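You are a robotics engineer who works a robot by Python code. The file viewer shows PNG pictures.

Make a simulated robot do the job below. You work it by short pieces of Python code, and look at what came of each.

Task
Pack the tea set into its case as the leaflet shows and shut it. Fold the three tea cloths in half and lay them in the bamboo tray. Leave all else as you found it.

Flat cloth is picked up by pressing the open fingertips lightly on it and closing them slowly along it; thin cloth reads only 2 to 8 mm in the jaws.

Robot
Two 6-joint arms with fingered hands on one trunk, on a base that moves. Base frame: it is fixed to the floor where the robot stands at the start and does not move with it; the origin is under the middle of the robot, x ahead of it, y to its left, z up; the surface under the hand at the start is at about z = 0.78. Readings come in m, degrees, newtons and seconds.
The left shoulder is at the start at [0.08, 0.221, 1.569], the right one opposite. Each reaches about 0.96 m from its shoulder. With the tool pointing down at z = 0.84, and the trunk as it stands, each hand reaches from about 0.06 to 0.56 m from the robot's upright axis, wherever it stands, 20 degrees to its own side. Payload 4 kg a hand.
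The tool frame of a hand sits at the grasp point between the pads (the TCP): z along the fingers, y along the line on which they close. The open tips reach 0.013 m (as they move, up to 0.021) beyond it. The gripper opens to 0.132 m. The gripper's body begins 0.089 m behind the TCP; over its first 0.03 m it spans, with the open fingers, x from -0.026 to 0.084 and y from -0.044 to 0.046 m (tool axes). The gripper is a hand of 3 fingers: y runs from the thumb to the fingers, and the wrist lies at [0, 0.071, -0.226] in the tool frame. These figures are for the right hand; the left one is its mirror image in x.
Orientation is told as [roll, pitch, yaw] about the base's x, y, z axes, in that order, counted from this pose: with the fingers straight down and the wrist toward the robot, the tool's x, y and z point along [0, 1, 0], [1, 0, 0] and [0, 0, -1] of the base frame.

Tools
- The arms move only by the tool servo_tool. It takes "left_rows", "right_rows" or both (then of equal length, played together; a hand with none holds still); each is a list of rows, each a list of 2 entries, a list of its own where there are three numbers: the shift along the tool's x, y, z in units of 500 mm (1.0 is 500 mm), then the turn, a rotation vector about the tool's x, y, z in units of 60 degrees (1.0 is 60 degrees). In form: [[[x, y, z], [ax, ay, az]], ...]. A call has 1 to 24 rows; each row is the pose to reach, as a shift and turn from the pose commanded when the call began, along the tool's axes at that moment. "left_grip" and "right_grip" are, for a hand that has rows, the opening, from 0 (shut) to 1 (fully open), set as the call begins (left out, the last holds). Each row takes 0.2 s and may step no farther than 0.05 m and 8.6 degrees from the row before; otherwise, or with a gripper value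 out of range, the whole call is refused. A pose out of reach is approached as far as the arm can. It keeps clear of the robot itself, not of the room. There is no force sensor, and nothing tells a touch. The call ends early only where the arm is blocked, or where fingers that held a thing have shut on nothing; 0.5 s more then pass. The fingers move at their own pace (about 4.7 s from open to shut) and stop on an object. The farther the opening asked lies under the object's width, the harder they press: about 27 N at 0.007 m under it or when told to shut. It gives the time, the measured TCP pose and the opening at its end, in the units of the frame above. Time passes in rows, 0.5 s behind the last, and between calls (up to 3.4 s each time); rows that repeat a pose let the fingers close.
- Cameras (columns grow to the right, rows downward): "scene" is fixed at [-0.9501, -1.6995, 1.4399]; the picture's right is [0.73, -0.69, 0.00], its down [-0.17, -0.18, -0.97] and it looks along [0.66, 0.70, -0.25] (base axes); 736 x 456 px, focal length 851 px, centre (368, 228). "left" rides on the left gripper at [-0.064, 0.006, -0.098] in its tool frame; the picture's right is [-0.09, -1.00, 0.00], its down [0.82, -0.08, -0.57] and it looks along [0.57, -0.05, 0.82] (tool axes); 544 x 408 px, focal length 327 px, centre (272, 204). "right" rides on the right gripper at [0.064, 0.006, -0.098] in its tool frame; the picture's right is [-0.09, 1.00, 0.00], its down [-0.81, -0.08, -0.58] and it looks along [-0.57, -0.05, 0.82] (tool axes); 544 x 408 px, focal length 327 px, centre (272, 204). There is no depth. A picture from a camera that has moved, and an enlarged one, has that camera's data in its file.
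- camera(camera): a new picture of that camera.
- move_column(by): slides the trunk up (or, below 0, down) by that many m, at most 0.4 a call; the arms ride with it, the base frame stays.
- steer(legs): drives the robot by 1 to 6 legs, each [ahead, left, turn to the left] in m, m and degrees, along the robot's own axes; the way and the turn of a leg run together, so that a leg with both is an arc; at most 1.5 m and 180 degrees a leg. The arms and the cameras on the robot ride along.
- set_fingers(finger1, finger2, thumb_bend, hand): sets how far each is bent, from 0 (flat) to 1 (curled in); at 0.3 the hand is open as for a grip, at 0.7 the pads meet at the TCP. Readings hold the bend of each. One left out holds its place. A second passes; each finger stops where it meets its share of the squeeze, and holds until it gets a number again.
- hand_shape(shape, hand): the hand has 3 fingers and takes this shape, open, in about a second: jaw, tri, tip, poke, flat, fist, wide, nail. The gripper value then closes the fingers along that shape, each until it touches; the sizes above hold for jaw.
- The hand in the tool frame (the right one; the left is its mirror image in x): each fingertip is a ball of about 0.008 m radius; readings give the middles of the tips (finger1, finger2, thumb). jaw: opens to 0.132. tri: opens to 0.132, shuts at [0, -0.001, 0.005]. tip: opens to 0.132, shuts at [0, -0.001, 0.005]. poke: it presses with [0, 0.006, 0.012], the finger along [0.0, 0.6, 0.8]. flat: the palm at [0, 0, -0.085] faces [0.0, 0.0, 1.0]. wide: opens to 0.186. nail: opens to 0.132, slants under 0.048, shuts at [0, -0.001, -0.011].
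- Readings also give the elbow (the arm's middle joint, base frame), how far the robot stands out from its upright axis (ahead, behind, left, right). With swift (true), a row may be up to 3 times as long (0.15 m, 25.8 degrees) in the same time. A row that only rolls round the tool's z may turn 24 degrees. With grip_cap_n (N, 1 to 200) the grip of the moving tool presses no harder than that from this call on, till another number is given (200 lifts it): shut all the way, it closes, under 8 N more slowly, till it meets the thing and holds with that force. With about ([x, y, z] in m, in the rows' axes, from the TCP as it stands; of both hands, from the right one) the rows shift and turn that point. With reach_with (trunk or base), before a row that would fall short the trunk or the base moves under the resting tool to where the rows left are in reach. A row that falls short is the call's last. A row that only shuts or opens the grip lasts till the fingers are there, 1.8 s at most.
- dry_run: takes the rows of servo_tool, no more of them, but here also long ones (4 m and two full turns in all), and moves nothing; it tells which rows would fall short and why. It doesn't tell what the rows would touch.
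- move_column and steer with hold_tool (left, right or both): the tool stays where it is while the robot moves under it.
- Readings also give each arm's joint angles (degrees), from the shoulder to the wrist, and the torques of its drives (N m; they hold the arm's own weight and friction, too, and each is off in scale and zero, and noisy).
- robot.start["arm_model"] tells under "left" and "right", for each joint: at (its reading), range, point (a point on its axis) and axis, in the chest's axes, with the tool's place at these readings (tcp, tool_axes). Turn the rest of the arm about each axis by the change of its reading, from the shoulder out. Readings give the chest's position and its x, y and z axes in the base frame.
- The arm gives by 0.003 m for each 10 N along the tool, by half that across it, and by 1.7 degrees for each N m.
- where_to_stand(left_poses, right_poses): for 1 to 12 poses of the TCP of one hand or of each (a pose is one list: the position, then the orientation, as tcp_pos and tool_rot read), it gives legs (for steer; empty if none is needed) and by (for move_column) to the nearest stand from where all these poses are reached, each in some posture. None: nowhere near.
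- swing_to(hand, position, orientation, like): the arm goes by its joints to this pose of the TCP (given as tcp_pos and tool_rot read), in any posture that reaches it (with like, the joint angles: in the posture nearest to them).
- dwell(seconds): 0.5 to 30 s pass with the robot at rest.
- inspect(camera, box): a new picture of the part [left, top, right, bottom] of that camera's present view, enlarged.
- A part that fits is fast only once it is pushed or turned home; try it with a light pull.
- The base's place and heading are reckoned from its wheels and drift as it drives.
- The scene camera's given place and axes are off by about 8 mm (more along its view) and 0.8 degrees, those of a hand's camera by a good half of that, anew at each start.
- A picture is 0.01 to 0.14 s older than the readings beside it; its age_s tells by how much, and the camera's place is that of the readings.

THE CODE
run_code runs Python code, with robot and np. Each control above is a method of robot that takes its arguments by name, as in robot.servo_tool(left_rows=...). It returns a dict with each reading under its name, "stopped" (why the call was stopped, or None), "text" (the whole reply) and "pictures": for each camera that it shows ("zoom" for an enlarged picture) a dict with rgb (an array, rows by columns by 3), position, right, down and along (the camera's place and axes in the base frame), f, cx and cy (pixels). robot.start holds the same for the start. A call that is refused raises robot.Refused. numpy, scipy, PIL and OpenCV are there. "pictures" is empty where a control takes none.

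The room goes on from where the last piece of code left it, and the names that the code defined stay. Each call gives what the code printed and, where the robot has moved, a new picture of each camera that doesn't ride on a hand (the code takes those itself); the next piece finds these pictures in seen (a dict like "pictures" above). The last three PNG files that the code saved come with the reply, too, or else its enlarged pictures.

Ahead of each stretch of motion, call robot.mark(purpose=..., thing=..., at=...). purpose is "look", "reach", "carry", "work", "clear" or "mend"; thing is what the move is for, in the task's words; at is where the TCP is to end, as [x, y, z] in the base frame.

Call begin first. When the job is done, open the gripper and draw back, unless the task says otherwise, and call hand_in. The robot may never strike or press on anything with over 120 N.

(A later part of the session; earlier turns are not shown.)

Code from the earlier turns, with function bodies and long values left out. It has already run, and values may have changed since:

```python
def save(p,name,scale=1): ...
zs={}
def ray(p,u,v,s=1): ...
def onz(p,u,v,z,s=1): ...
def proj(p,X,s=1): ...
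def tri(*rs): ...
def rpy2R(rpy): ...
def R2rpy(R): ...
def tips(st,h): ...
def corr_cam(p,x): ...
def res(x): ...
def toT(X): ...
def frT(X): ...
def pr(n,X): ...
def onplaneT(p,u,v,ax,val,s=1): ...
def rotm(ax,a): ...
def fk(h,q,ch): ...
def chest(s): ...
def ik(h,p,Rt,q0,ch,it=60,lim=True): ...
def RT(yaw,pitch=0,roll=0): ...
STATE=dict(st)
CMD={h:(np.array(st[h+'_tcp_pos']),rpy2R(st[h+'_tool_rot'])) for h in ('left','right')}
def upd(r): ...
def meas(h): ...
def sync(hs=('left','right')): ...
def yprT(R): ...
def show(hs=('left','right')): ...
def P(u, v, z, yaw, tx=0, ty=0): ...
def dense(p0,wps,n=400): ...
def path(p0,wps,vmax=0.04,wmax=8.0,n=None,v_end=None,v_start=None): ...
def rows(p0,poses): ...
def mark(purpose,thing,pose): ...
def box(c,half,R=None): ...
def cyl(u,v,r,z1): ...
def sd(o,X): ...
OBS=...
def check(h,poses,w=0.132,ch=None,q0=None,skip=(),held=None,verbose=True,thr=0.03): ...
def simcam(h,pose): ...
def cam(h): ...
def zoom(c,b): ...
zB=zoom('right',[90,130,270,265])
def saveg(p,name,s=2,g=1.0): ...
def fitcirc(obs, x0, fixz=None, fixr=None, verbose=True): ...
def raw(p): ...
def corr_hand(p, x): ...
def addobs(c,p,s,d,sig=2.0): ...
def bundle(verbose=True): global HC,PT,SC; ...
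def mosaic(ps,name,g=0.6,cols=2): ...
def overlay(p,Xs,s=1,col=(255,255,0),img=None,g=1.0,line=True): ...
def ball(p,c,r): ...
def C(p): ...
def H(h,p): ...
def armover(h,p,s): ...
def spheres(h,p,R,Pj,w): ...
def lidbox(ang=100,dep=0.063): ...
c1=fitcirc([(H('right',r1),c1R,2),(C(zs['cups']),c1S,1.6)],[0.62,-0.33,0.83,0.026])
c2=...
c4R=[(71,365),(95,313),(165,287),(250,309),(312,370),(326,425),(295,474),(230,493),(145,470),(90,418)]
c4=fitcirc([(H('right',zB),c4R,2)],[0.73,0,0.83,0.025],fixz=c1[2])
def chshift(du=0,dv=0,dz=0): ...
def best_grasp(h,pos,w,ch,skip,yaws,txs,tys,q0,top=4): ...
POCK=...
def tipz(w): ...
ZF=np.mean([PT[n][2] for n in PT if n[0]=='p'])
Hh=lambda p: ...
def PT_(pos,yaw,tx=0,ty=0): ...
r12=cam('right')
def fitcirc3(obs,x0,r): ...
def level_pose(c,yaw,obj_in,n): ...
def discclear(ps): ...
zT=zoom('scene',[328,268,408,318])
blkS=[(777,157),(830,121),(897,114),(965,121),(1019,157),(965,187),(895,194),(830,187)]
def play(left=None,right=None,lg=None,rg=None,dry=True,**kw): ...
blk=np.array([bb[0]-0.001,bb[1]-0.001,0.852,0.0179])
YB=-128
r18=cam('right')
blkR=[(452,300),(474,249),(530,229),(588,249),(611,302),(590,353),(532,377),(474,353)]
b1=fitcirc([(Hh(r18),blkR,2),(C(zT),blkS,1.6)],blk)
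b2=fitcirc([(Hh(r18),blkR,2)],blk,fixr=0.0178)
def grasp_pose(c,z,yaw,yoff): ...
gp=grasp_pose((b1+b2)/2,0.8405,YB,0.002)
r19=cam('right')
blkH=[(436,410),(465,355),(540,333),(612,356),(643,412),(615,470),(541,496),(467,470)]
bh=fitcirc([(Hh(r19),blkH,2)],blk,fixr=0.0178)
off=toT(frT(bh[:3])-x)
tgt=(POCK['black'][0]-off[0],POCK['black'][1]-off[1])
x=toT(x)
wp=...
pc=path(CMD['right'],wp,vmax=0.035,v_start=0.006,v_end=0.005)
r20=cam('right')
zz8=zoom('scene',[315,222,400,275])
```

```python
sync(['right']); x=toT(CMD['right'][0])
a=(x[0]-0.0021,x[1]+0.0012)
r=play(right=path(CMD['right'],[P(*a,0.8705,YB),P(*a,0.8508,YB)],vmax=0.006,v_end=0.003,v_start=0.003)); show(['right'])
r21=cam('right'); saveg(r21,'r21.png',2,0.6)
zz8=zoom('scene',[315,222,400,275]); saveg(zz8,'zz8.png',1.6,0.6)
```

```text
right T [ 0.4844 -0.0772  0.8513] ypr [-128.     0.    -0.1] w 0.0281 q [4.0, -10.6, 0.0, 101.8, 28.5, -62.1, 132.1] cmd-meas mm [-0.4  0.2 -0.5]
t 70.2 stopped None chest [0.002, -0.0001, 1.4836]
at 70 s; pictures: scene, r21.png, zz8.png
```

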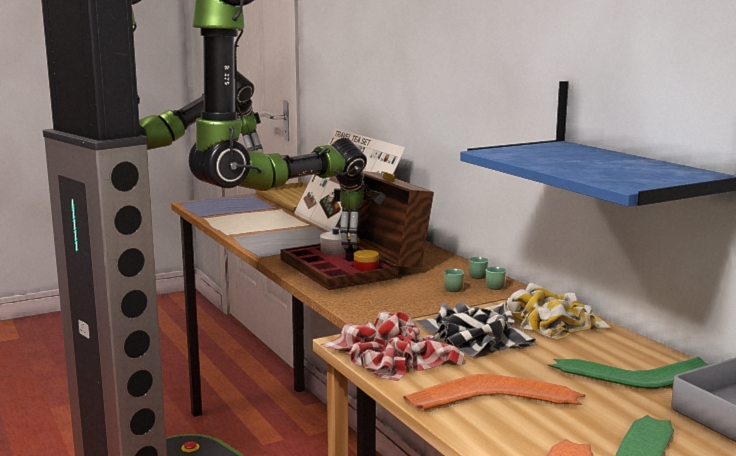

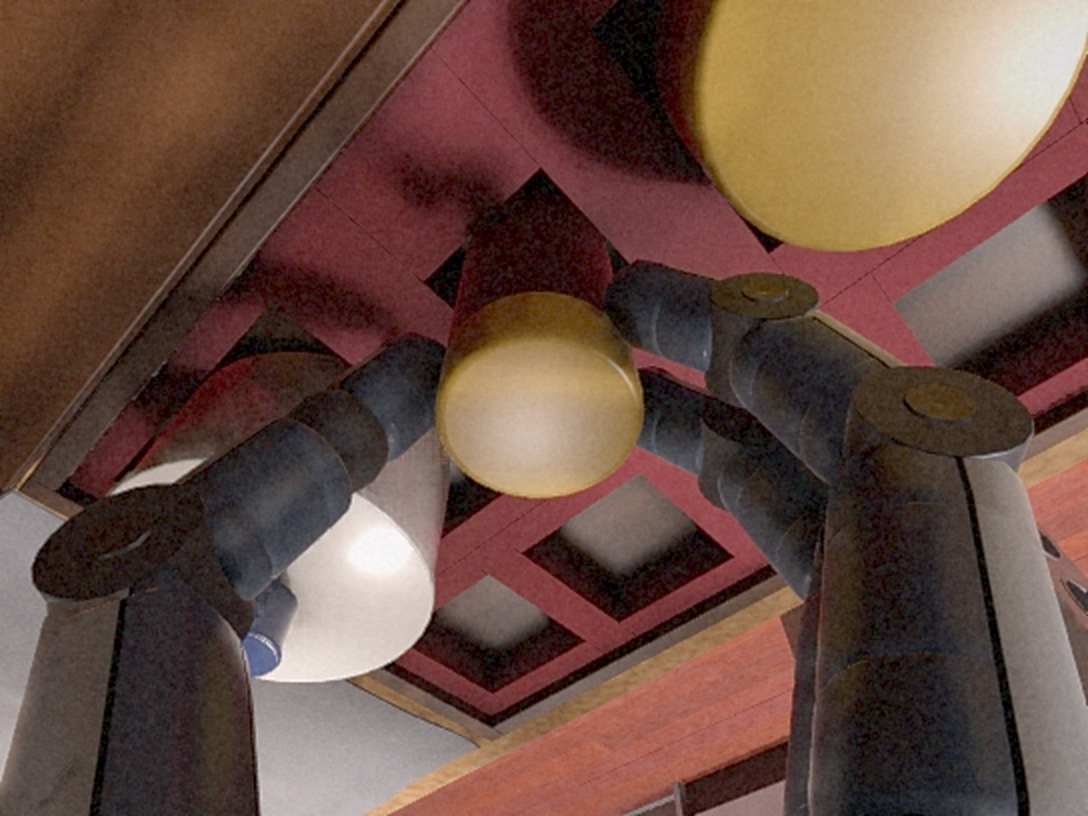

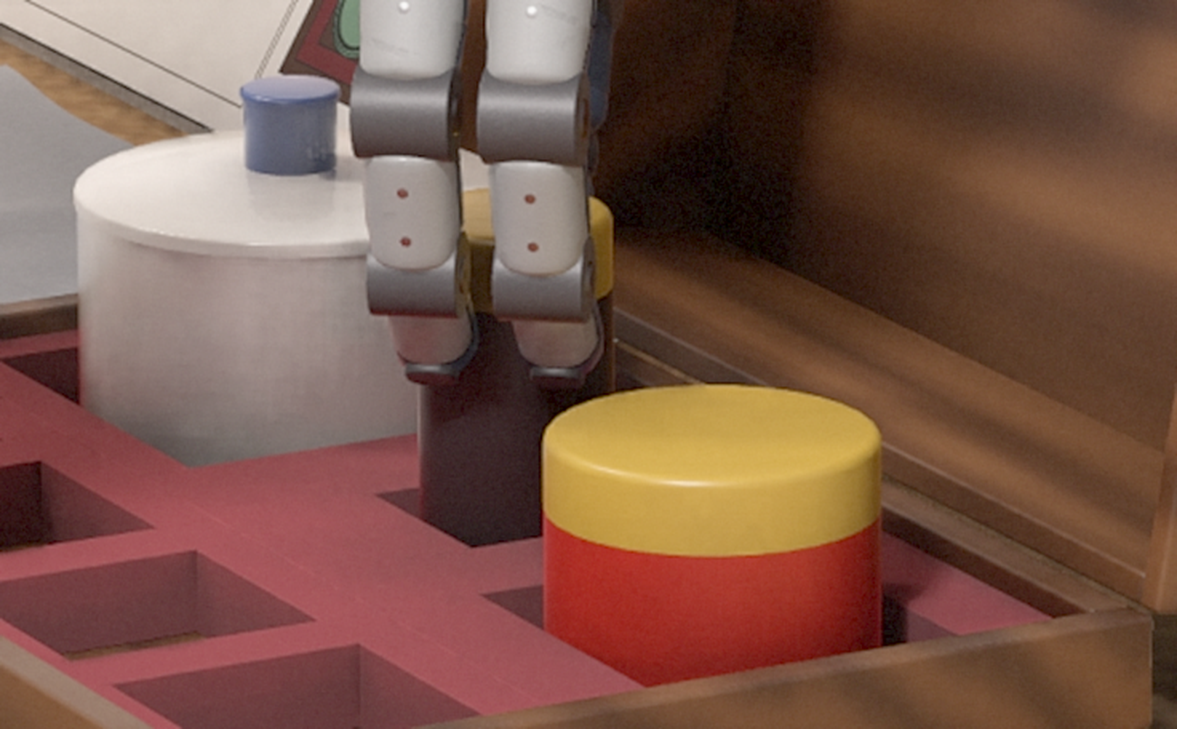

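```python
OBS['black']=cyl(0.4831,-0.0786,0.018,0.8625)
def dryp(h,poses):
    t=robot.dry_run(**{h+'_rows':rows(CMD[h],poses)})['text'].split('\n')[0]; return t[:150]
for nme,yaws in dict(p4=(-105,-120,-130,-140),p3=(-125,-135,-145,-155),p2=(-125,-135,-145),p1=(-115,-125,-135)).items():
    for yaw in yaws:
        ps=[P(0.45,POCK[nme][1],0.89,yaw),P(*POCK[nme],0.885,yaw),P(*POCK[nme],0.86,yaw),P(*POCK[nme],0.8305,yaw)]
        S=spheres('right',*ps[-1],None,0.058); X=toT(np.array([s[1] for s in S])); rr=np.array([s[2] for s in S])
        cl=[round(float((sd(cyl(POCK[nme][0],POCK[nme][1]+d,0.0246,0.8365),X)-rr).min()),4) for d in(0.0637,-0.0637)]
        cl2={n:round(float((sd(OBS[n],X)-rr).min()),4) for n in('pot','black','red')}
        print(nme,yaw,cl,cl2,dryp('right',ps))
```

```text
p4 -105 [-0.0076, -0.0079] {'pot': 0.1026, 'black': 0.0582, 'red': 0.0425} every row is in reach
p4 -120 [-0.0003, -0.0073] {'pot': 0.1016, 'black': 0.0514, 'red': 0.0318} right hand would fall short: row 2, 3, 4 (row 2: the arm would meet the robot's body; short by 0.005 m and 0.0 degrees; another posture of the arm rea
p4 -130 [0.0064, -0.0045] {'pot': 0.1031, 'black': 0.0491, 'red': 0.025} right hand would fall short: row 2, 3, 4 (row 2: the arm would meet the robot's body; short by 0.016 m and 0.0 degrees; the last pose is in reach with
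p4 -140 [0.0134, 0.0018] {'pot': 0.1061, 'black': 0.0489, 'red': 0.0186} right hand would fall short: row 2, 3, 4 (row 2: the arm would meet the robot's body; short by 0.028 m and 0.0 degrees; the last pose is in reach with
p3 -125 [0.003, -0.0067] {'pot': 0.0474, 'black': 0.0358, 'red': 0.0624} every row is in reach
p3 -135 [0.0098, -0.0015] {'pot': 0.0477, 'black': 0.0289, 'red': 0.0621} every row is in reach
p3 -145 [0.0169, 0.0054] {'pot': 0.05, 'black': 0.0232, 'red': 0.055} every row is in reach
p3 -155 [0.0239, 0.0127] {'pot': 0.0539, 'black': 0.0191, 'red': 0.0479} every row is in reach
p2 -125 [0.003, -0.0067] {'pot': 0.013, 'black': 0.0647, 'red': 0.0884} every row is in reach
p2 -135 [0.0098, -0.0015] {'pot': 0.0086, 'black': 0.0643, 'red': 0.0956} every row is in reach
p2 -145 [0.0169, 0.0054] {'pot': 0.0062, 'black': 0.057, 'red': 0.0966} every row is in reach
p1 -115 [-0.0032, -0.0075] {'pot': 0.0365, 'black': 0.0823, 'red': 0.1289} every row is in reach
p1 -125 [0.003, -0.0067] {'pot': 0.0294, 'black': 0.0788, 'red': 0.1349} every row is in reach
p1 -135 [0.0098, -0.0015] {'pot': 0.0222, 'black': 0.0776, 'red': 0.1306} every row is in reach
at 70 s; pictures: scene
```

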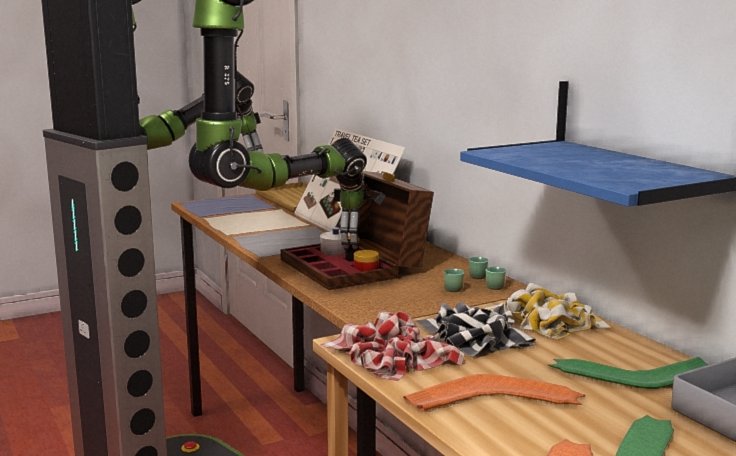

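```python
x,R=meas('right'); c_=Hh(r21)
def tool_pt(uv,xplane,c_=c_,x=x,R=R):
    o,d=ray(c_,*uv,2); o=R.T@(o-x); d=R.T@d; return o+d*(xplane-o[0])/d[0]
for w,tk,fk1,fk2 in ((0.028,(120,533),(938,402),(762,292)),(0.042,(85,553),(975,408),(800,290)),(0.053,(58,557),(1008,410),(835,289)),(0.0745,(15,575),(1058,420),(895,293)),(0.132,(33,565),(1075,430),(1003,291))):
    print(w,'thumb knuckle',tool_pt(tk,0.0115),'finger knuckle',tool_pt(fk1,0.023),'distal',tool_pt(fk2,0.022))
```

```text
0.028 thumb knuckle [ 0.0115 -0.0484 -0.044 ] finger knuckle [ 0.023   0.046  -0.0455] distal [ 0.022   0.0366 -0.0146]
0.042 thumb knuckle [ 0.0115 -0.0511 -0.047 ] finger knuckle [ 0.023  0.049 -0.047] distal [ 0.022   0.0418 -0.015 ]
0.053 thumb knuckle [ 0.0115 -0.0542 -0.0473] finger knuckle [ 0.023   0.0518 -0.0477] distal [ 0.022   0.0465 -0.0156]
0.0745 thumb knuckle [ 0.0115 -0.0579 -0.0498] finger knuckle [ 0.023   0.0553 -0.0499] distal [ 0.022   0.0537 -0.0184]
0.132 thumb knuckle [ 0.0115 -0.0566 -0.0483] finger knuckle [ 0.023   0.0558 -0.0516] distal [ 0.022   0.067  -0.0205]
at 70 s; pictures: none, as the robot has not moved
```

```python
def spheres(h,p,R,Pj,w):
    sx=1 if h=='right' else -1; S=[]
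    def add(n,c,r): S.append((n,p+R@np.array([sx*c[0],c[1],c[2]]),r))
    add('wrist',[0,0.071,-0.226],0.052);add('flange',[0,0.0257,-0.172],0.032);add('flange',[0,0.045,-0.195],0.034);add('flange',[0,0.012,-0.155],0.032)
    for y in(-0.016,0,0.017):
        for z in(-0.115,-0.135): add('palm',[0,y,z],0.030)
    add('cam',[0.070,0.006,-0.113],0.018); add('cam',[0.045,0.006,-0.115],0.009)
    for z in(-0.117,-0.135):
        for y in(-0.008,0.008): add('backbox',[-0.036,y,z],0.010)
    W=[0,0.028,0.042,0.053,0.0745,0.10,0.132]
    yk=np.interp(w,W,[0.039,0.046,0.049,0.052,0.0555,0.057,0.056]); yd=np.interp(w,W,[0.025,0.0366,0.0418,0.0465,0.0537,0.061,0.067]); yy=w/2+0.008
    ch_=np.array([[yy,0.005,0.0085],[yd,-0.016,0.0105],[yk,-0.048,0.0125],[0.027,-0.092,0.011]])
    for t in np.linspace(0,3,10):
        y,z,r=[np.interp(t,range(4),ch_[:,k]) for k in range(3)]
        for x in (0.012,-0.012): add('finger',[x,y,z],r)
        add('thumb',[0,-y-0.002*(t>0.5),z],r+0.001)
    if Pj is not None:
        for t in np.linspace(0,1,13): S.append(('fore',Pj[4]+(Pj[5]-Pj[4])*t,0.043 if (t<0.25 or 0.7<t<0.9) else 0.032))
        S.append(('elbow',Pj[3],0.07))
    return S
c4=fitcirc([(Hh(zB),c4R,2),(Hh(r12),[(3,5),(25,50),(38,105),(25,152),(3,178)],2)],c4,fixr=0.0244)
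OBS['c4']=cyl(c4[0],c4[1],0.0246,0.826)
ch=chest(STATE)
for o in best_grasp('right',[c4[0],c4[1],0.815],0.064,ch,('table','c4'),[-110,-120,-128,-135,-142],[-5,0,5],[0,4,8,12],[0,30,0,50,20,-50,140],10): print('c4',o)
for o in best_grasp('right',[c2[0],c2[1],0.815],0.064,ch,('table','c2'),[-110,-120,-128,-135,-142,-150],[0,5],[0,4,8],[20,30,0,50,20,-50,120],6): print('c2',o)
```

```text
[0.728  0.0079 0.821  0.0244] rms mm 0.32
c4 (0.0095, -135, -5, 12, [('wall', 0.0095, 'cam'), ('lid', 0.0096, 'wrist'), ('leaf', 0.0134, 'backbox')], [-6.0, 38.0, 0.0, 30.0, 10.0, -32.0, 145.0])
c4 (0.0076, -142, -5, 12, [('wall', 0.0076, 'thumb'), ('lid', 0.0097, 'wrist'), ('leaf', 0.0146, 'backbox')], [-7.0, 39.0, 0.0, 27.0, 1.0, -30.0, 159.0])
c4 (0.0068, -142, 0, 4, [('wall', 0.0068, 'thumb'), ('lid', 0.0104, 'wrist'), ('catch', 0.0108, 'fore')], [-3.0, 36.0, 0.0, 34.0, 19.0, -32.0, 145.0])
c4 (0.0064, -128, -5, 12, [('wall', 0.0064, 'cam'), ('lid', 0.0098, 'wrist'), ('leaf', 0.0154, 'backbox')], [-5.0, 37.0, 0.0, 32.0, 17.0, -34.0, 132.0])
c4 (0.0064, -135, 0, 8, [('lid', 0.0064, 'wrist'), ('catch', 0.0065, 'fore'), ('wall', 0.0109, 'cam')], [-3.0, 34.0, 0.0, 36.0, 21.0, -33.0, 136.0])
c4 (0.0061, -128, 0, 8, [('wall', 0.0061, 'cam'), ('catch', 0.0067, 'fore'), ('lid', 0.0077, 'wrist')], [-2.0, 34.0, 0.0, 36.0, 29.0, -36.0, 124.0])
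c4 (0.0057, -142, 0, 8, [('lid', 0.0057, 'wrist'), ('catch', 0.0084, 'fore'), ('wall', 0.0091, 'thumb')], [-4.0, 34.0, 0.0, 36.0, 12.0, -31.0, 150.0])
c4 (0.0054, -142, -5, 8, [('wall', 0.0054, 'thumb'), ('lid', 0.0161, 'wrist'), ('leaf', 0.0218, 'backbox')], [-5.0, 41.0, 0.0, 24.0, 9.0, -30.0, 153.0])
c4 (0.0047, -135, 0, 4, [('wall', 0.0047, 'cam'), ('lid', 0.0121, 'wrist'), ('catch', 0.0124, 'fore')], [-2.0, 36.0, 0.0, 32.0, 27.0, -34.0, 132.0])
c4 (0.0045, -135, 5, 0, [('catch', 0.0045, 'fore'), ('lid', 0.0051, 'wrist'), ('wall', 0.006, 'cam')], [1.0, 34.0, 0.0, 35.0, 39.0, -35.0, 124.0])
c2 (0.0164, -142, 5, 8, [('wall', 0.0164, 'thumb'), ('c3', 0.0174, 'finger'), ('c1', 0.0306, 'finger')], [29.0, 26.0, 0.0, 49.0, 42.0, -47.0, 103.0])
c2 (0.0141, -142, 5, 4, [('wall', 0.0141, 'thumb'), ('c3', 0.0163, 'finger'), ('c1', 0.0312, 'finger')], [30.0, 28.0, 0.0, 45.0, 45.0, -49.0, 103.0])
c2 (0.0137, -135, 0, 8, [('c3', 0.0137, 'finger'), ('wall', 0.0142, 'cam'), ('c1', 0.0332, 'finger')], [28.0, 29.0, 0.0, 45.0, 39.0, -51.0, 100.0])
c2 (0.0124, -142, 0, 8, [('wall', 0.0124, 'thumb'), ('c3', 0.0185, 'finger'), ('c1', 0.0333, 'finger')], [27.0, 28.0, 0.0, 47.0, 35.0, -47.0, 109.0])
c2 (0.0123, -135, 5, 8, [('c3', 0.0123, 'finger'), ('wall', 0.0207, 'thumb'), ('c1', 0.0304, 'finger')], [30.0, 27.0, 0.0, 47.0, 46.0, -52.0, 95.0])
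c2 (0.0117, -142, 5, 0, [('wall', 0.0117, 'thumb'), ('c3', 0.0148, 'finger'), ('c1', 0.0318, 'finger')], [31.0, 32.0, 0.0, 39.0, 47.0, -51.0, 102.0])
at 70 s; pictures: none, as the robot has not moved
```

```python
c4[1]=0.005; c4[2]=0.826
for o in best_grasp('right',[c4[0],c4[1],0.8165],0.062,ch,('table','c4'),[-132,-136,-140],[-4,-2],[7,9,11],[0,30,0,50,20,-50,140],4): print('c4',o)
Y4=(-136,-3,9)
x=toT(CMD['right'][0])
wp=[P(x[0]-0.001,x[1],0.885,YB),P(0.488,-0.06,0.98,-130,0,2),P(0.55,-0.025,1.052,-132,-1,4),P(0.655,-0.005,1.048,-134,-2,7),P(0.712,0.003,0.985,*Y4),P(0.720,0.005,0.90,*Y4)]
pc=path(CMD['right'],wp,vmax=0.04,v_start=0.008,v_end=0.008)
check('right',pc,w=0.064,skip=('table',)); print(dryp('right',pc))
for z in (0.87,0.85,0.835,0.821): check('right',[P(0.727,0.005,z,*Y4)],w=0.064,q0=[0,30,0,50,20,-50,140],skip=('table','c4'))
```

```text
c4 (0.0101, -136, -2, 9, [('wall', 0.0101, 'cam'), ('lid', 0.0103, 'wrist'), ('catch', 0.0121, 'fore')], [-4.0, 35.0, 0.0, 35.0, 16.0, -33.0, 141.0])
c4 (0.01, -136, -4, 11, [('wall', 0.01, 'cam'), ('lid', 0.0109, 'wrist'), ('catch', 0.0179, 'fore')], [-5.0, 36.0, 0.0, 33.0, 11.0, -33.0, 145.0])
c4 (0.0099, -140, -2, 9, [('wall', 0.0099, 'thumb'), ('lid', 0.0099, 'wrist'), ('catch', 0.0136, 'fore')], [-4.0, 35.0, 0.0, 35.0, 11.0, -32.0, 149.0])
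c4 (0.0096, -140, -4, 11, [('wall', 0.0096, 'thumb'), ('lid', 0.0108, 'wrist'), ('leaf', 0.018, 'backbox')], [-5.0, 37.0, 0.0, 32.0, 6.0, -32.0, 152.0])
right 16 rows, ik err 0.0 qmin [ -5. -11.   0.  61.   9. -88. 133.] qmax [  4.  28.   0. 122.  28. -52. 154.] qend [ -4.  28.   0.  61.  10. -52. 148.] 
   {'wall': (0.0161, 'cam', 15), 'lid': (0.0182, 'finger', 12), 'leaf': (0.0221, 'palm', 15), 'pot': (0.0147, 'thumb', 0), 'catch': (0.0234, 'finger', 8), 'red': (0.0135, 'finger', 0), 'black': (0.0137, 'finger', 0)}
every row is in reach
right 1 rows, ik err 0.0001 qmin [ -4.  31.   0.  51.  12. -45. 146.] qmax [ -4.  31.   0.  51.  12. -45. 146.] qend [ -4.  31.   0.  51.  12. -45. 146.] 
   {'wall': (0.0091, 'cam', 0), 'leaf': (0.0228, 'palm', 0)}
right 1 rows, ik err 0.0001 qmin [ -4.  32.   0.  45.  13. -41. 145.] qmax [ -4.  32.   0.  45.  13. -41. 145.] qend [ -4.  32.   0.  45.  13. -41. 145.] 
   {'wall': (0.0091, 'cam', 0), 'leaf': (0.0219, 'backbox', 0)}
right 1 rows, ik err 0.0 qmin [ -4.  34.   0.  40.  14. -37. 143.] qmax [ -4.  34.   0.  40.  14. -37. 143.] qend [ -4.  34.   0.  40.  14. -37. 143.] 
   {'wall': (0.0091, 'cam', 0), 'lid': (0.0244, 'wrist', 0), 'leaf': (0.0221, 'backbox', 0), 'catch': (0.0228, 'fore', 0)}
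right 1 rows, ik err 0.0 qmin [ -4.  36.   0.  33.  15. -33. 142.] qmax [ -4.  36.   0.  33.  15. -33. 142.] qend [ -4.  36.   0.  33.  15. -33. 142.] 
   {'wall': (0.0091, 'cam', 0), 'lid': (0.0111, 'wrist', 0), 'leaf': (0.0236, 'backbox', 0), 'catch': (0.0143, 'fore', 0)}
at 70 s; pictures: scene
```

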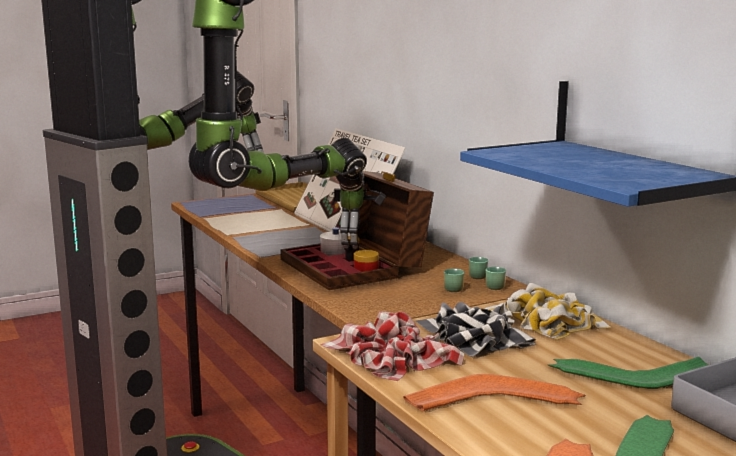

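```python
wp[-1]=P(0.722,0.005,0.865,*Y4)
pc=path(CMD['right'],wp,vmax=0.04,v_start=0.008,v_end=0.008)
check('right',pc,w=0.064,skip=('table',))
mark('clear','black tea tin',wp[0])
r=play(right=[CMD['right']],rg=0.39); print(STATE['right_width'])
mark('reach','tea cup behind the case lid',P(c4[0],c4[1],0.821,*Y4))
r=play(right=pc,rg=0.50); show(['right'])
r22=cam('right'); saveg(r22,'r22.png',2,0.6)
zz8=zoom('scene',[277,215,400,291]); saveg(zz8,'zz8.png',1.5,0.7)
```

```text
right 17 rows, ik err 0.0 qmin [ -5. -11.   0.  52.   9. -88. 133.] qmax [  4.  30.   0. 123.  28. -45. 154.] qend [ -4.  30.   0.  52.  12. -45. 146.] 
   {'wall': (0.0141, 'cam', 16), 'lid': (0.018, 'finger', 12), 'leaf': (0.0219, 'palm', 15), 'pot': (0.0147, 'thumb', 0), 'catch': (0.0229, 'finger', 8), 'c4': (0.0237, 'thumb', 16), 'red': (0.0134, 'finger', 0), 'black': (0.0137, 'finger', 0)}
0.0504
right T [0.7222 0.0044 0.8656] ypr [-136.1   -2.9    9.2] w 0.0659 q [-4.3, 28.7, 0.0, 54.2, 11.2, -46.0, 146.7] cmd-meas mm [-0.2  0.6 -0.6]
t 75.3 stopped None chest [0.0035, 0.0001, 1.4836]
at 75 s; pictures: scene, r22.png, zz8.png
```

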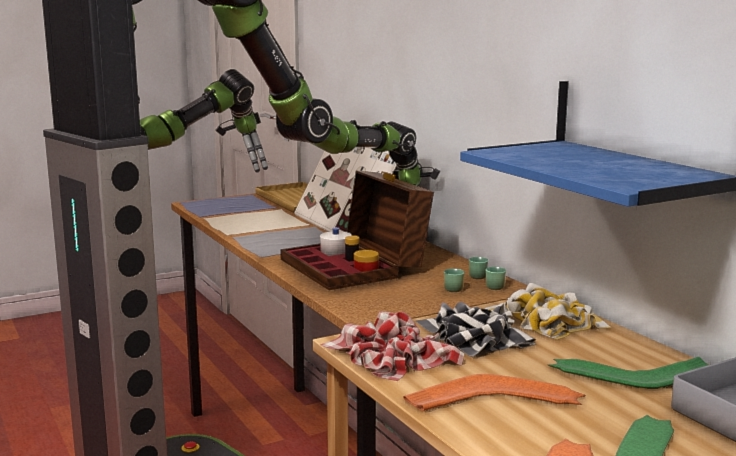

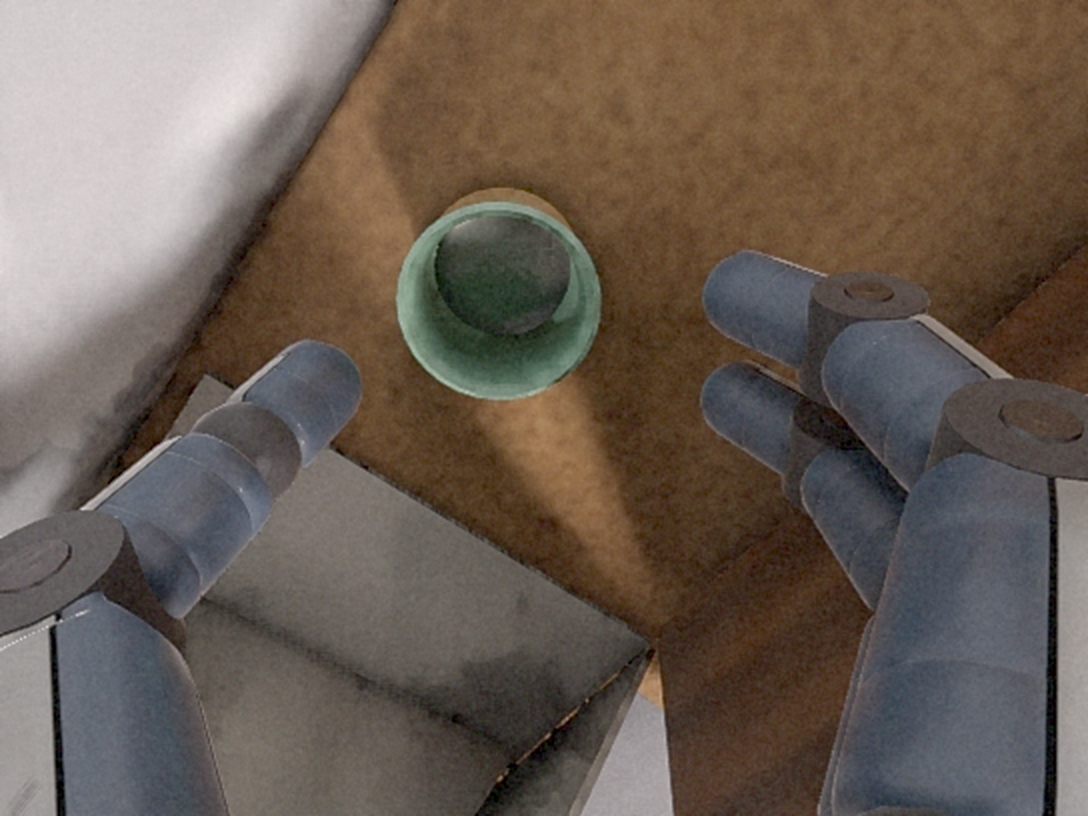

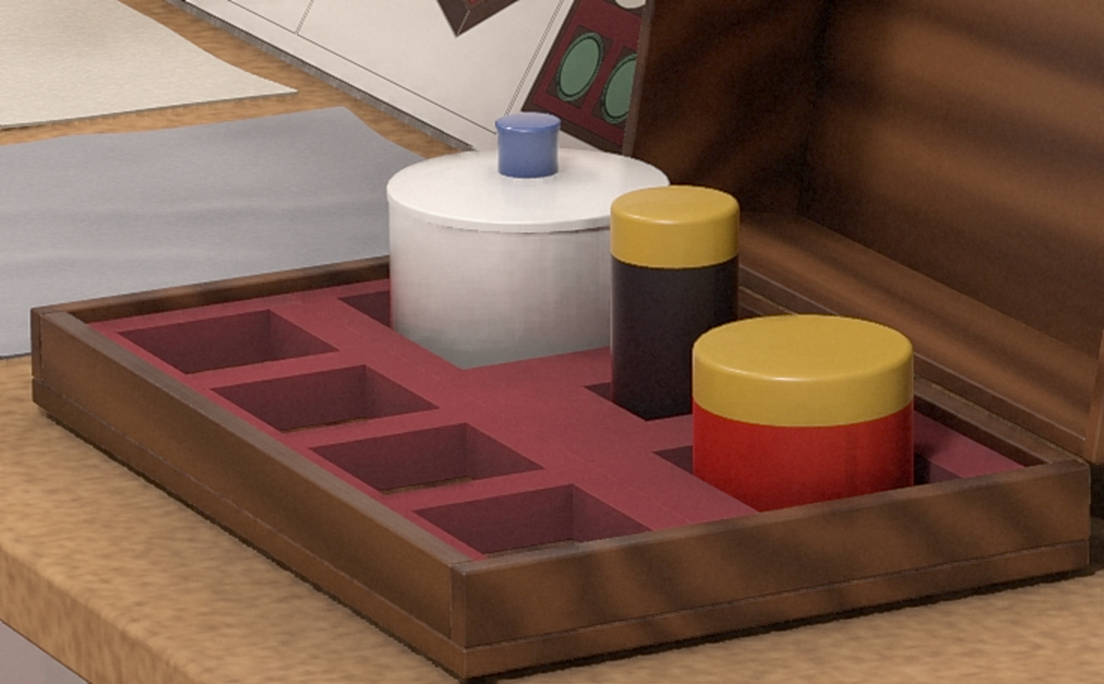

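```python
c4b=[(397,297),(425,230),(500,201),(572,230),(602,300),(572,370),(500,400),(427,370)]
c4=fitcirc([(Hh(r22),c4b,2),(Hh(zB),c4R,2)],c4); fitcirc([(Hh(r22),c4b,2)],c4,fixr=0.0244)
print('wall',[toT(onz(Hh(r22),*uv,0.78,2)) for uv in ((397,2),(290,185),(190,345))])
def cup_grasp(c,ztip,Y,yoff=0.002):
    p,R=PT_([c[0],c[1],ztip],*Y); return (p-R[:,1]*yoff,R)
sync(['right'])
gp=cup_grasp(c4,0.8165,Y4)
pc=path(CMD['right'],[(gp[0]+frT([-0.001,0,0.022]),gp[1]),gp],vmax=0.01,v_end=0.004)
check('right',pc,w=0.066,skip=('table',))
```

```text
[0.7281 0.0062 0.8227 0.0245] rms mm 0.26
[0.7286 0.0058 0.8247 0.0244] rms mm 0.13
wall [array([ 0.7901, -0.0309,  0.78  ]), array([0.7893, 0.025 , 0.78  ]), array([0.7899, 0.086 , 0.78  ])]
right 5 rows, ik err 0.0 qmin [ -4.  31.   0.  32.  12. -43. 142.] qmax [ -4.  37.   0.  49.  15. -33. 146.] qend [ -4.  37.   0.  32.  15. -33. 142.] 
   {'wall': (0.0069, 'cam', 4), 'lid': (0.0117, 'wrist', 4), 'leaf': (0.0189, 'backbox', 1), 'catch': (0.0166, 'fore', 4), 'c4': (0.0076, 'thumb', 3)}
at 75 s; pictures: none, as the robot has not moved
```

```python
gp=cup_grasp(c4,0.8152,Y4)
pc=path(CMD['right'],[(gp[0]+frT([-0.001,0,0.022]),gp[1]),gp],vmax=0.01,v_end=0.004)
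r=play(right=pc); show(['right'])
r=play(right=[gp],rg=0.0,grip_cap_n=10); show(['right']); print(toT(tips(STATE,'right')),STATE['right_bend'])
r23=cam('right'); saveg(r23,'r23.png',2,0.7)
```

```text
right T [0.7298 0.0085 0.8194] ypr [-136.6   -3.     9.1] w 0.0659 q [-4.5, 35.7, 0.0, 34.0, 14.0, -33.1, 143.3] cmd-meas mm [-0.5 -0.2  0.1]
t 76.8 stopped None chest [0.0038, 0.0002, 1.4836]
right T [0.7297 0.0084 0.8191] ypr [-136.6   -3.     9.1] w 0.0407 q [-4.5, 35.7, 0.0, 33.9, 14.1, -33.0, 143.3] cmd-meas mm [-0.4 -0.1  0.4]
t 78.5 stopped None chest [0.0038, 0.0001, 1.4836]
[[ 0.7178 -0.0204  0.8169]
 [ 0.7014 -0.0024  0.8133]
 [ 0.7507  0.0276  0.814 ]] [0.58, 0.58, 0.58]
at 79 s; pictures: scene, r23.png
```

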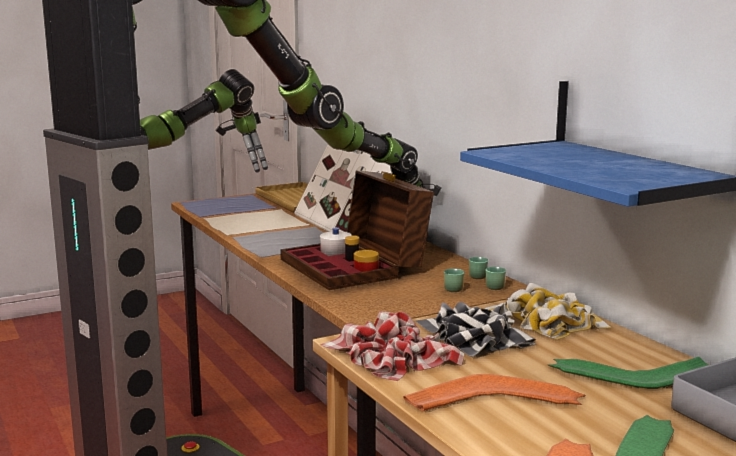

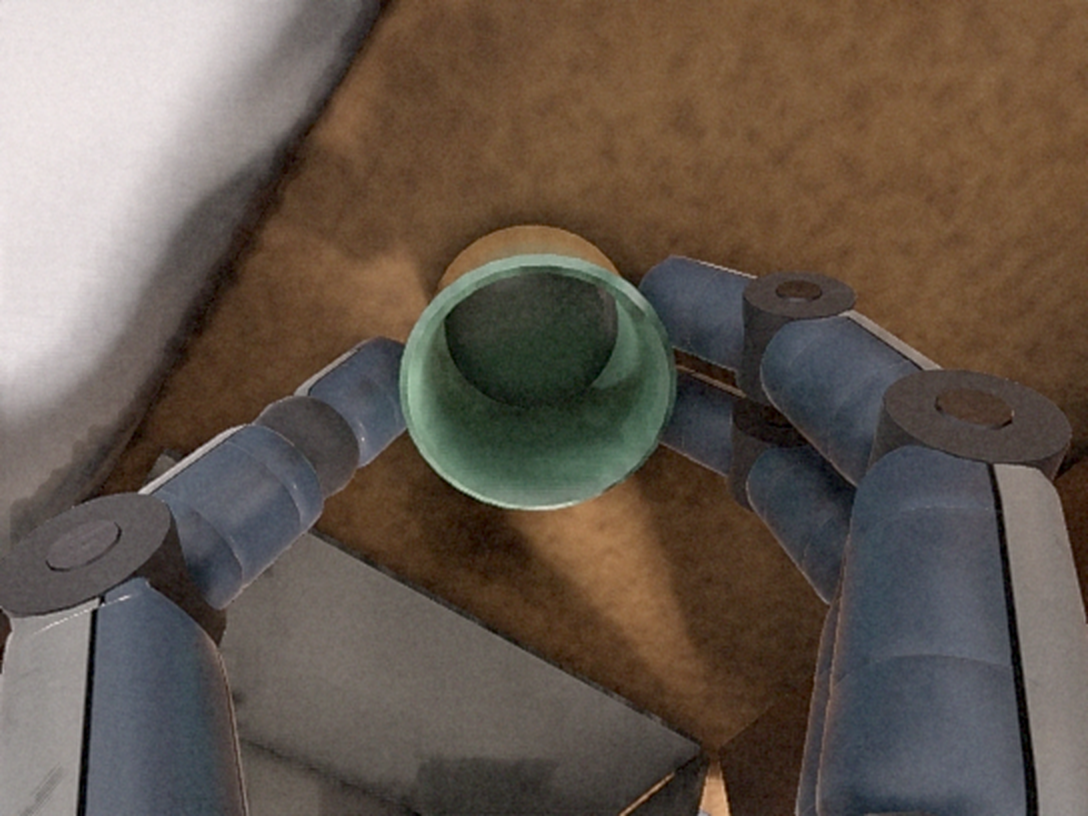

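```python
cH=[(400,378),(438,293),(537,254),(636,290),(677,380),(640,467),(540,511),(440,470)]
def inhand(pic,pts,c0):
    x,R=meas('right'); c=fitcirc([(Hh(pic),pts,2)],c0,fixr=0.0244); return R.T@(frT(c[:3])-x),R.T@np.array([0,0,1.])
cin,cn=inhand(r23,cH,c4); print(cin,cn)
OBS.pop('c4')
def cup_pose(pk_,zrim,yaw): return level_pose([pk_[0],pk_[1],zrim],yaw,cin,cn)
def cupclear(ps):
    a=np.linspace(0,2*np.pi,24); best={}
    for p,R in ps:
        c=toT(p+R@cin); X=np.vstack([c+np.c_[r_*np.cos(a),r_*np.sin(a),dz+0*a] for r_,dz in((0.0245,0),(0.023,-0.02),(0.023,-0.045))])
        for n,o in OBS.items(): best[n]=min(best.get(n,9),sd(o,X).min())
    print('cup',{n:round(float(v),3) for n,v in best.items() if v<0.03 and n!='table'})
Y1=-120
wp=[cup_pose((0.724,0.004),0.87,-136),cup_pose((0.712,0.0),0.99,-135),cup_pose((0.66,-0.002),1.068,-132),cup_pose((0.56,0.0),1.07,-127),cup_pose((0.455,0.015),0.99,-122),cup_pose((0.402,0.027),0.89,Y1),cup_pose(POCK['p1'],0.861,Y1)]
pc=path(CMD['right'],wp,vmax=0.04,v_start=0.006,v_end=0.005)
check('right',pc,w=0.042,skip=('table',)); cupclear(pc); print(dryp('right',pc)); check('right',[cup_pose(POCK['p1'],0.8345,Y1)],w=0.06,skip=('table',),q0=[-20,-10,0,100,10,-50,160])
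```

```text
[0.7287 0.0064 0.825  0.0244] rms mm 0.21
[ 0.0016  0.0024 -0.0056] [ 0.1579  0.0523 -0.9861]
right 20 rows, ik err 0.0001 qmin [-28. -16.   0.  38.   4. -89. 143.] qmax [ -4.  35.   0. 122.  14. -36. 159.] qend [-28. -16.   0. 107.   4. -53. 159.] 
   {'wall': (0.0079, 'cam', 0), 'lid': (0.0201, 'wrist', 0), 'case': (0.0277, 'thumb', 19), 'leaf': (0.0201, 'backbox', 0), 'catch': (0.0209, 'fore', 0)}
cup {'lid': 0.025, 'case': 0.004, 'pot': 0.017, 'catch': 0.025}
every row is in reach
right 1 rows, ik err 0.0001 qmin [-28. -16.   0. 102.   4. -49. 158.] qmax [-28. -16.   0. 102.   4. -49. 158.] qend [-28. -16.   0. 102.   4. -49. 158.] 
   {'case': (0.0007, 'thumb', 0)}
at 79 s; pictures: scene
```

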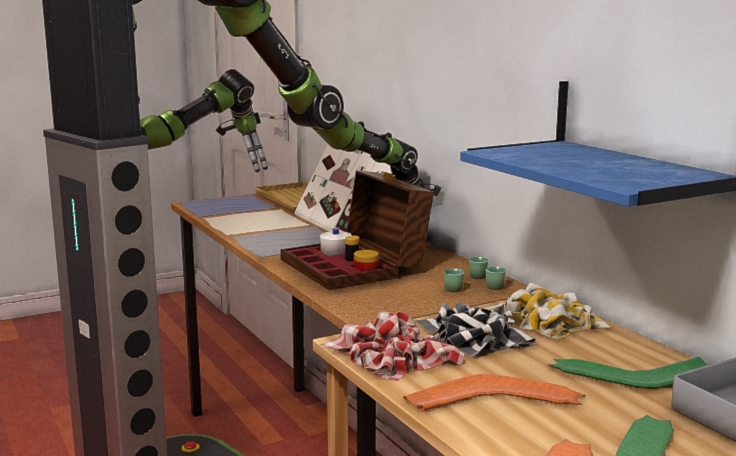

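```python
Y1=-124
wp[-3:]=[cup_pose((0.45,0.015),0.99,-125),cup_pose((0.400,0.027),0.89,Y1),cup_pose(POCK['p1'],0.861,Y1)]
pc=path(CMD['right'],wp,vmax=0.04,v_start=0.006,v_end=0.005)
check('right',pc,w=0.042,skip=('table',)); cupclear(pc)
mark('carry','tea cup',cup_pose(POCK['p1'],0.8355,Y1))
r=play(right=pc); show(['right'])
r24=cam('right'); saveg(r24,'r24.png',2,0.6)
zz8=zoom('scene',[275,225,355,275]); saveg(zz8,'zz8.png',1.6,0.6)
```

```text
right 20 rows, ik err 0.0001 qmin [-29. -16.   0.  38.   0. -89. 143.] qmax [ -4.  35.   0. 123.  14. -36. 165.] qend [-29. -16.   0. 107.   0. -53. 165.] 
   {'wall': (0.0079, 'cam', 0), 'lid': (0.0202, 'wrist', 0), 'case': (0.0277, 'thumb', 19), 'leaf': (0.0201, 'backbox', 0), 'catch': (0.0209, 'fore', 0)}
cup {'lid': 0.025, 'case': 0.004, 'pot': 0.02, 'catch': 0.025}
right T [0.3948 0.0318 0.8554] ypr [-124.5   -3.1    8.9] w 0.04 q [-29.8, -15.7, 0.0, 107.0, -0.4, -53.5, 166.0] cmd-meas mm [ 0.3 -1.2 -0.3]
t 83.1 stopped None chest [0.0018, 0.0002, 1.4836]
at 83 s; pictures: scene, r24.png, zz8.png
```

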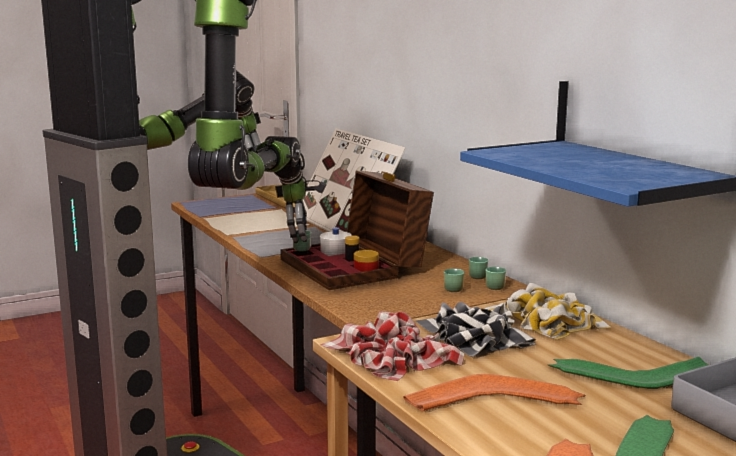

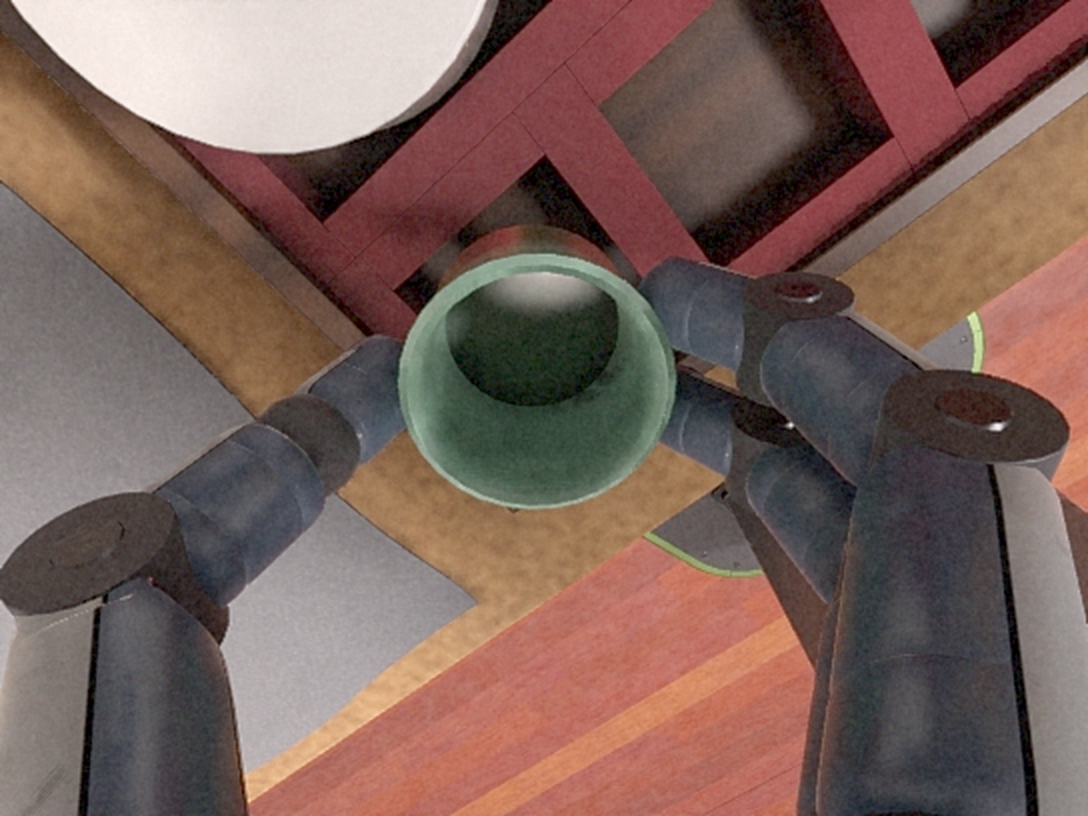

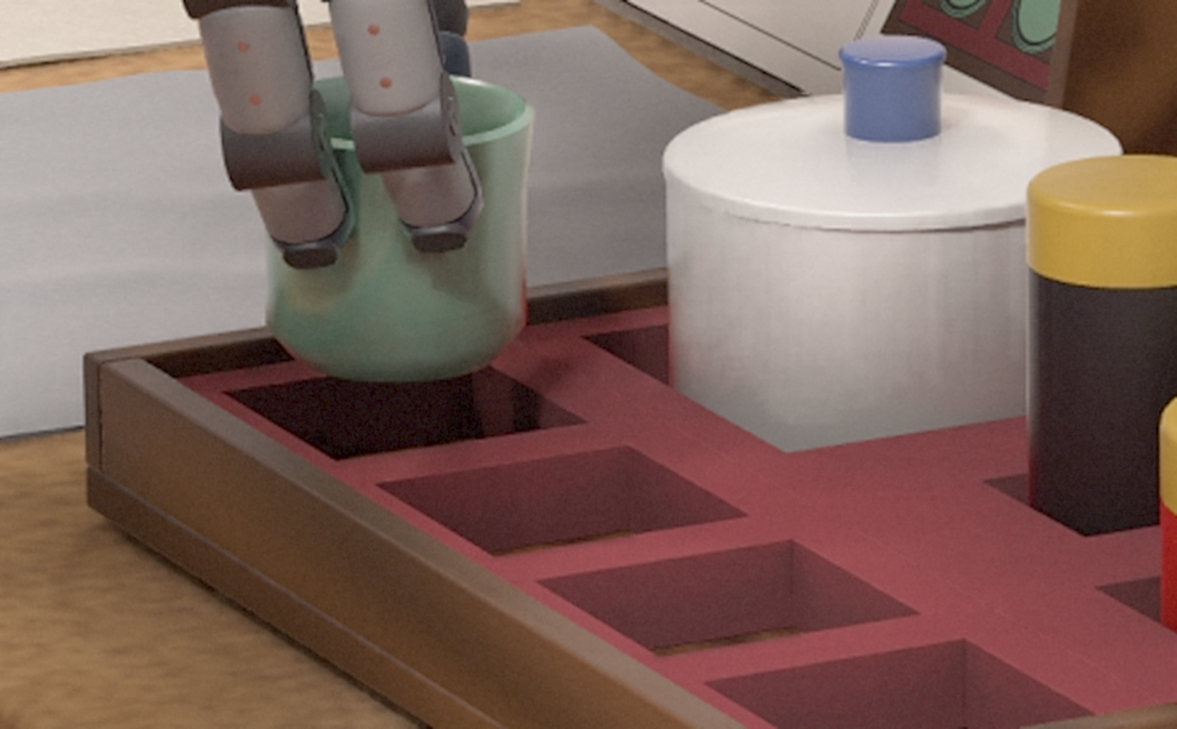

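```python
for n,uv in dict(p1BR=(546,154),p1BL=(392,290),p2BL=(598,106),p2FR=(894,137)).items(): print(n,toT(onz(Hh(r24),*uv,ZF,2)))
c=fitcirc([(Hh(r24),[(399,378),(437,293),(536,254),(635,290),(677,380),(640,466),(539,510),(439,469)],2)],[0.394,0.03,0.861,0.0244],fixr=0.0244)
foot=fitcirc([(Hh(r24),[(446,270),(478,238),(532,224),(585,238),(616,268)],2),(C(zz8),[(267,325),(300,350),(400,366),(490,350),(526,322)],1.6)],[0.394,0.03,0.822,0.023],fixr=0.0228)
```

```text
p1BR [0.4189 0.0045 0.807 ]
p1BL [0.4192 0.0535 0.807 ]
p2BL [ 0.4191 -0.0107  0.807 ]
p2FR [ 0.3701 -0.0591  0.807 ]
[0.3943 0.0299 0.861  0.0244] rms mm 0.2
[0.394  0.0304 0.8215 0.0228] rms mm 0.24
at 83 s; pictures: none, as the robot has not moved
```

```python
def lower(du,dv,dz):
    sync(['right']); p,R=CMD['right']
    return play(right=path(CMD['right'],[(p+frT([du,dv,-0.004]),R),(p+frT([du,dv,-dz]),R)],vmax=0.007,v_end=0.003,v_start=0.004))
r=lower(0.0008,-0.0013,0.0257); show(['right'])
r25=cam('right'); saveg(r25,'r25.png',1.5,0.6)
zz8=zoom('scene',[275,225,355,275]); saveg(zz8,'zz8.png',1.6,0.6)
zsf=C(zs['shelf']); p=onplaneT(zsf,497,330,0,0.79,1.6); print(p,toT(onz(zsf,82,370,p[2],1.6)),onplaneT(zsf,462,326,0,0.79,1.6),onplaneT(zsf,82,410,1,p[1],1.6))
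```

```text
right T [0.3955 0.0304 0.8298] ypr [-124.5   -3.1    8.9] w 0.04 q [-29.5, -15.3, 0.0, 102.4, -0.1, -49.3, 165.6] cmd-meas mm [ 0.1  0.2 -0.1]
t 84.4 stopped None chest [0.0018, 0.0002, 1.4836]
[ 0.79   -0.4913  1.1422] [ 0.5135 -0.491   1.1422] [ 0.79   -0.4628  1.1404] [ 0.5142 -0.4913  1.1215]
at 84 s; pictures: scene, r25.png, zz8.png
```

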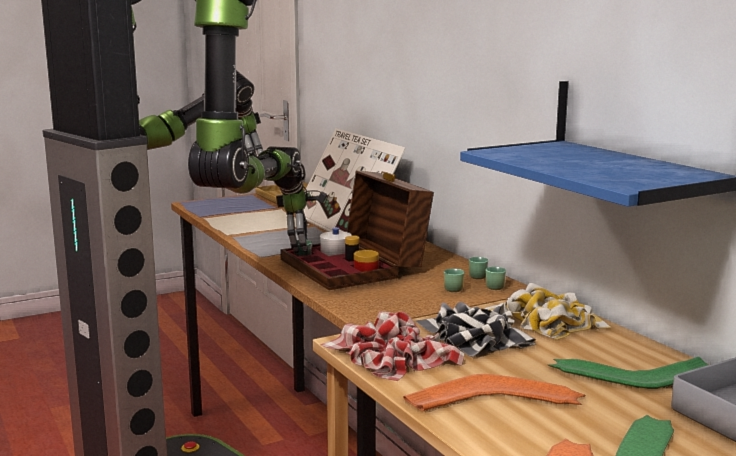

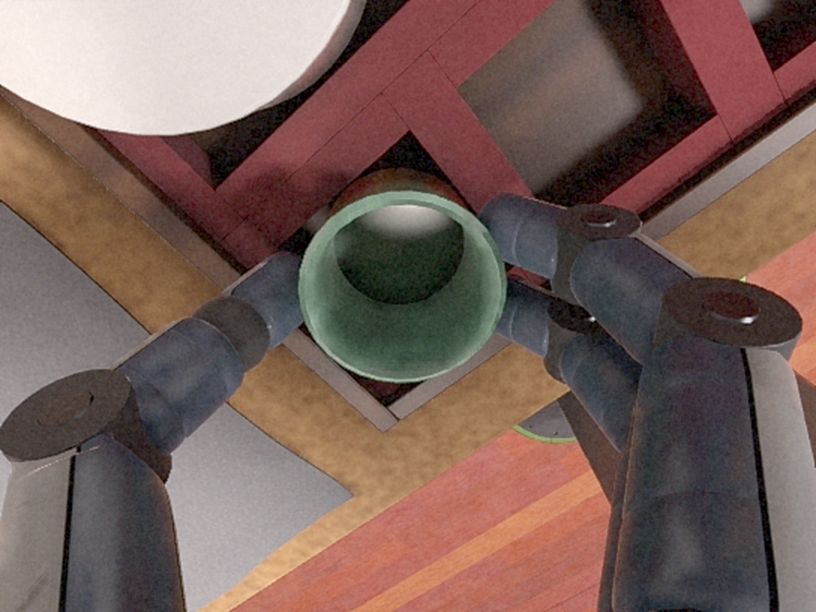

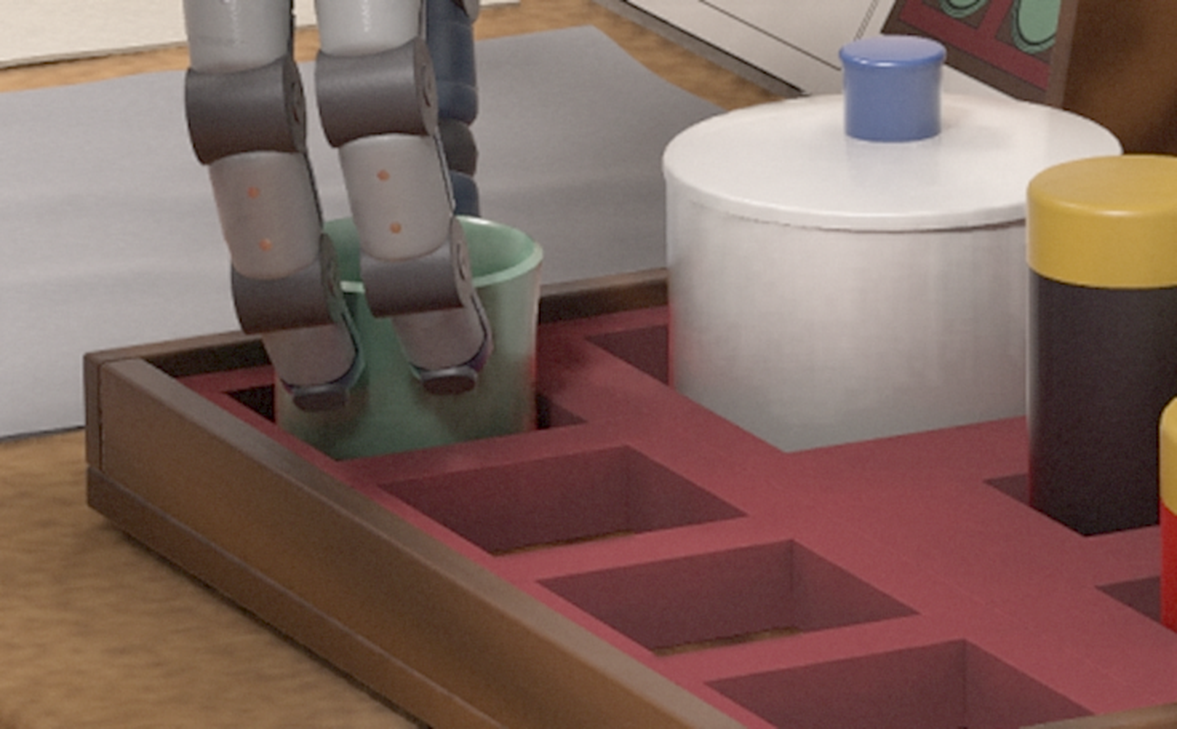

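```python
OBS['k1']=cyl(*POCK['p1'],0.0246,0.8355)
OBS['shelf']=box([0.652,-0.72,1.132],[0.14,0.236,0.012])
sync(['right']); p,R=CMD['right']
YC=-112
wp=[(p+[0,0,0.035],R),P(0.425,-0.06,0.905,-116,-1,4),P(0.46,-0.22,0.905,YC),P(0.54,-0.32,0.885,YC),P(c1[0],c1[1],0.857,YC)]
pc=path(CMD['right'],wp,vmax=0.042,v_start=0.008,v_end=0.008)
check('right',pc,w=0.066,skip=('table',)); print(dryp('right',pc))
mark('clear','tea cup',wp[0])
r=play(right=[CMD['right']],rg=0.46); print(STATE['right_width'])
mark('reach','tea cup',P(c1[0],c1[1],0.82,YC))
r=play(right=pc,rg=0.52); show(['right'])
r26=cam('right'); saveg(r26,'r26.png',2,0.8)
```

```text
right 16 rows, ik err 0.0001 qmin [-29. -18.   0.  65.   0. -99.  85.] qmax [ 42.  20.   0. 117.  40. -51. 165.] qend [ 40.  20.   0.  65.  40. -88.  85.] 
   {'case': (0.0142, 'thumb', 0), 'c1': (0.0214, 'thumb', 15), 'k1': (0.0079, 'finger', 0)}
every row is in reach
0.0598
right T [ 0.618  -0.3355  0.8572] ypr [-112.     0.3    0.1] w 0.068 q [39.7, 19.5, 0.0, 66.9, 40.3, -88.8, 85.5] cmd-meas mm [-1.2  0.  -0.2]
t 89.5 stopped None chest [0.0026, -0.0011, 1.4836]
at 90 s; pictures: scene, r26.png
```

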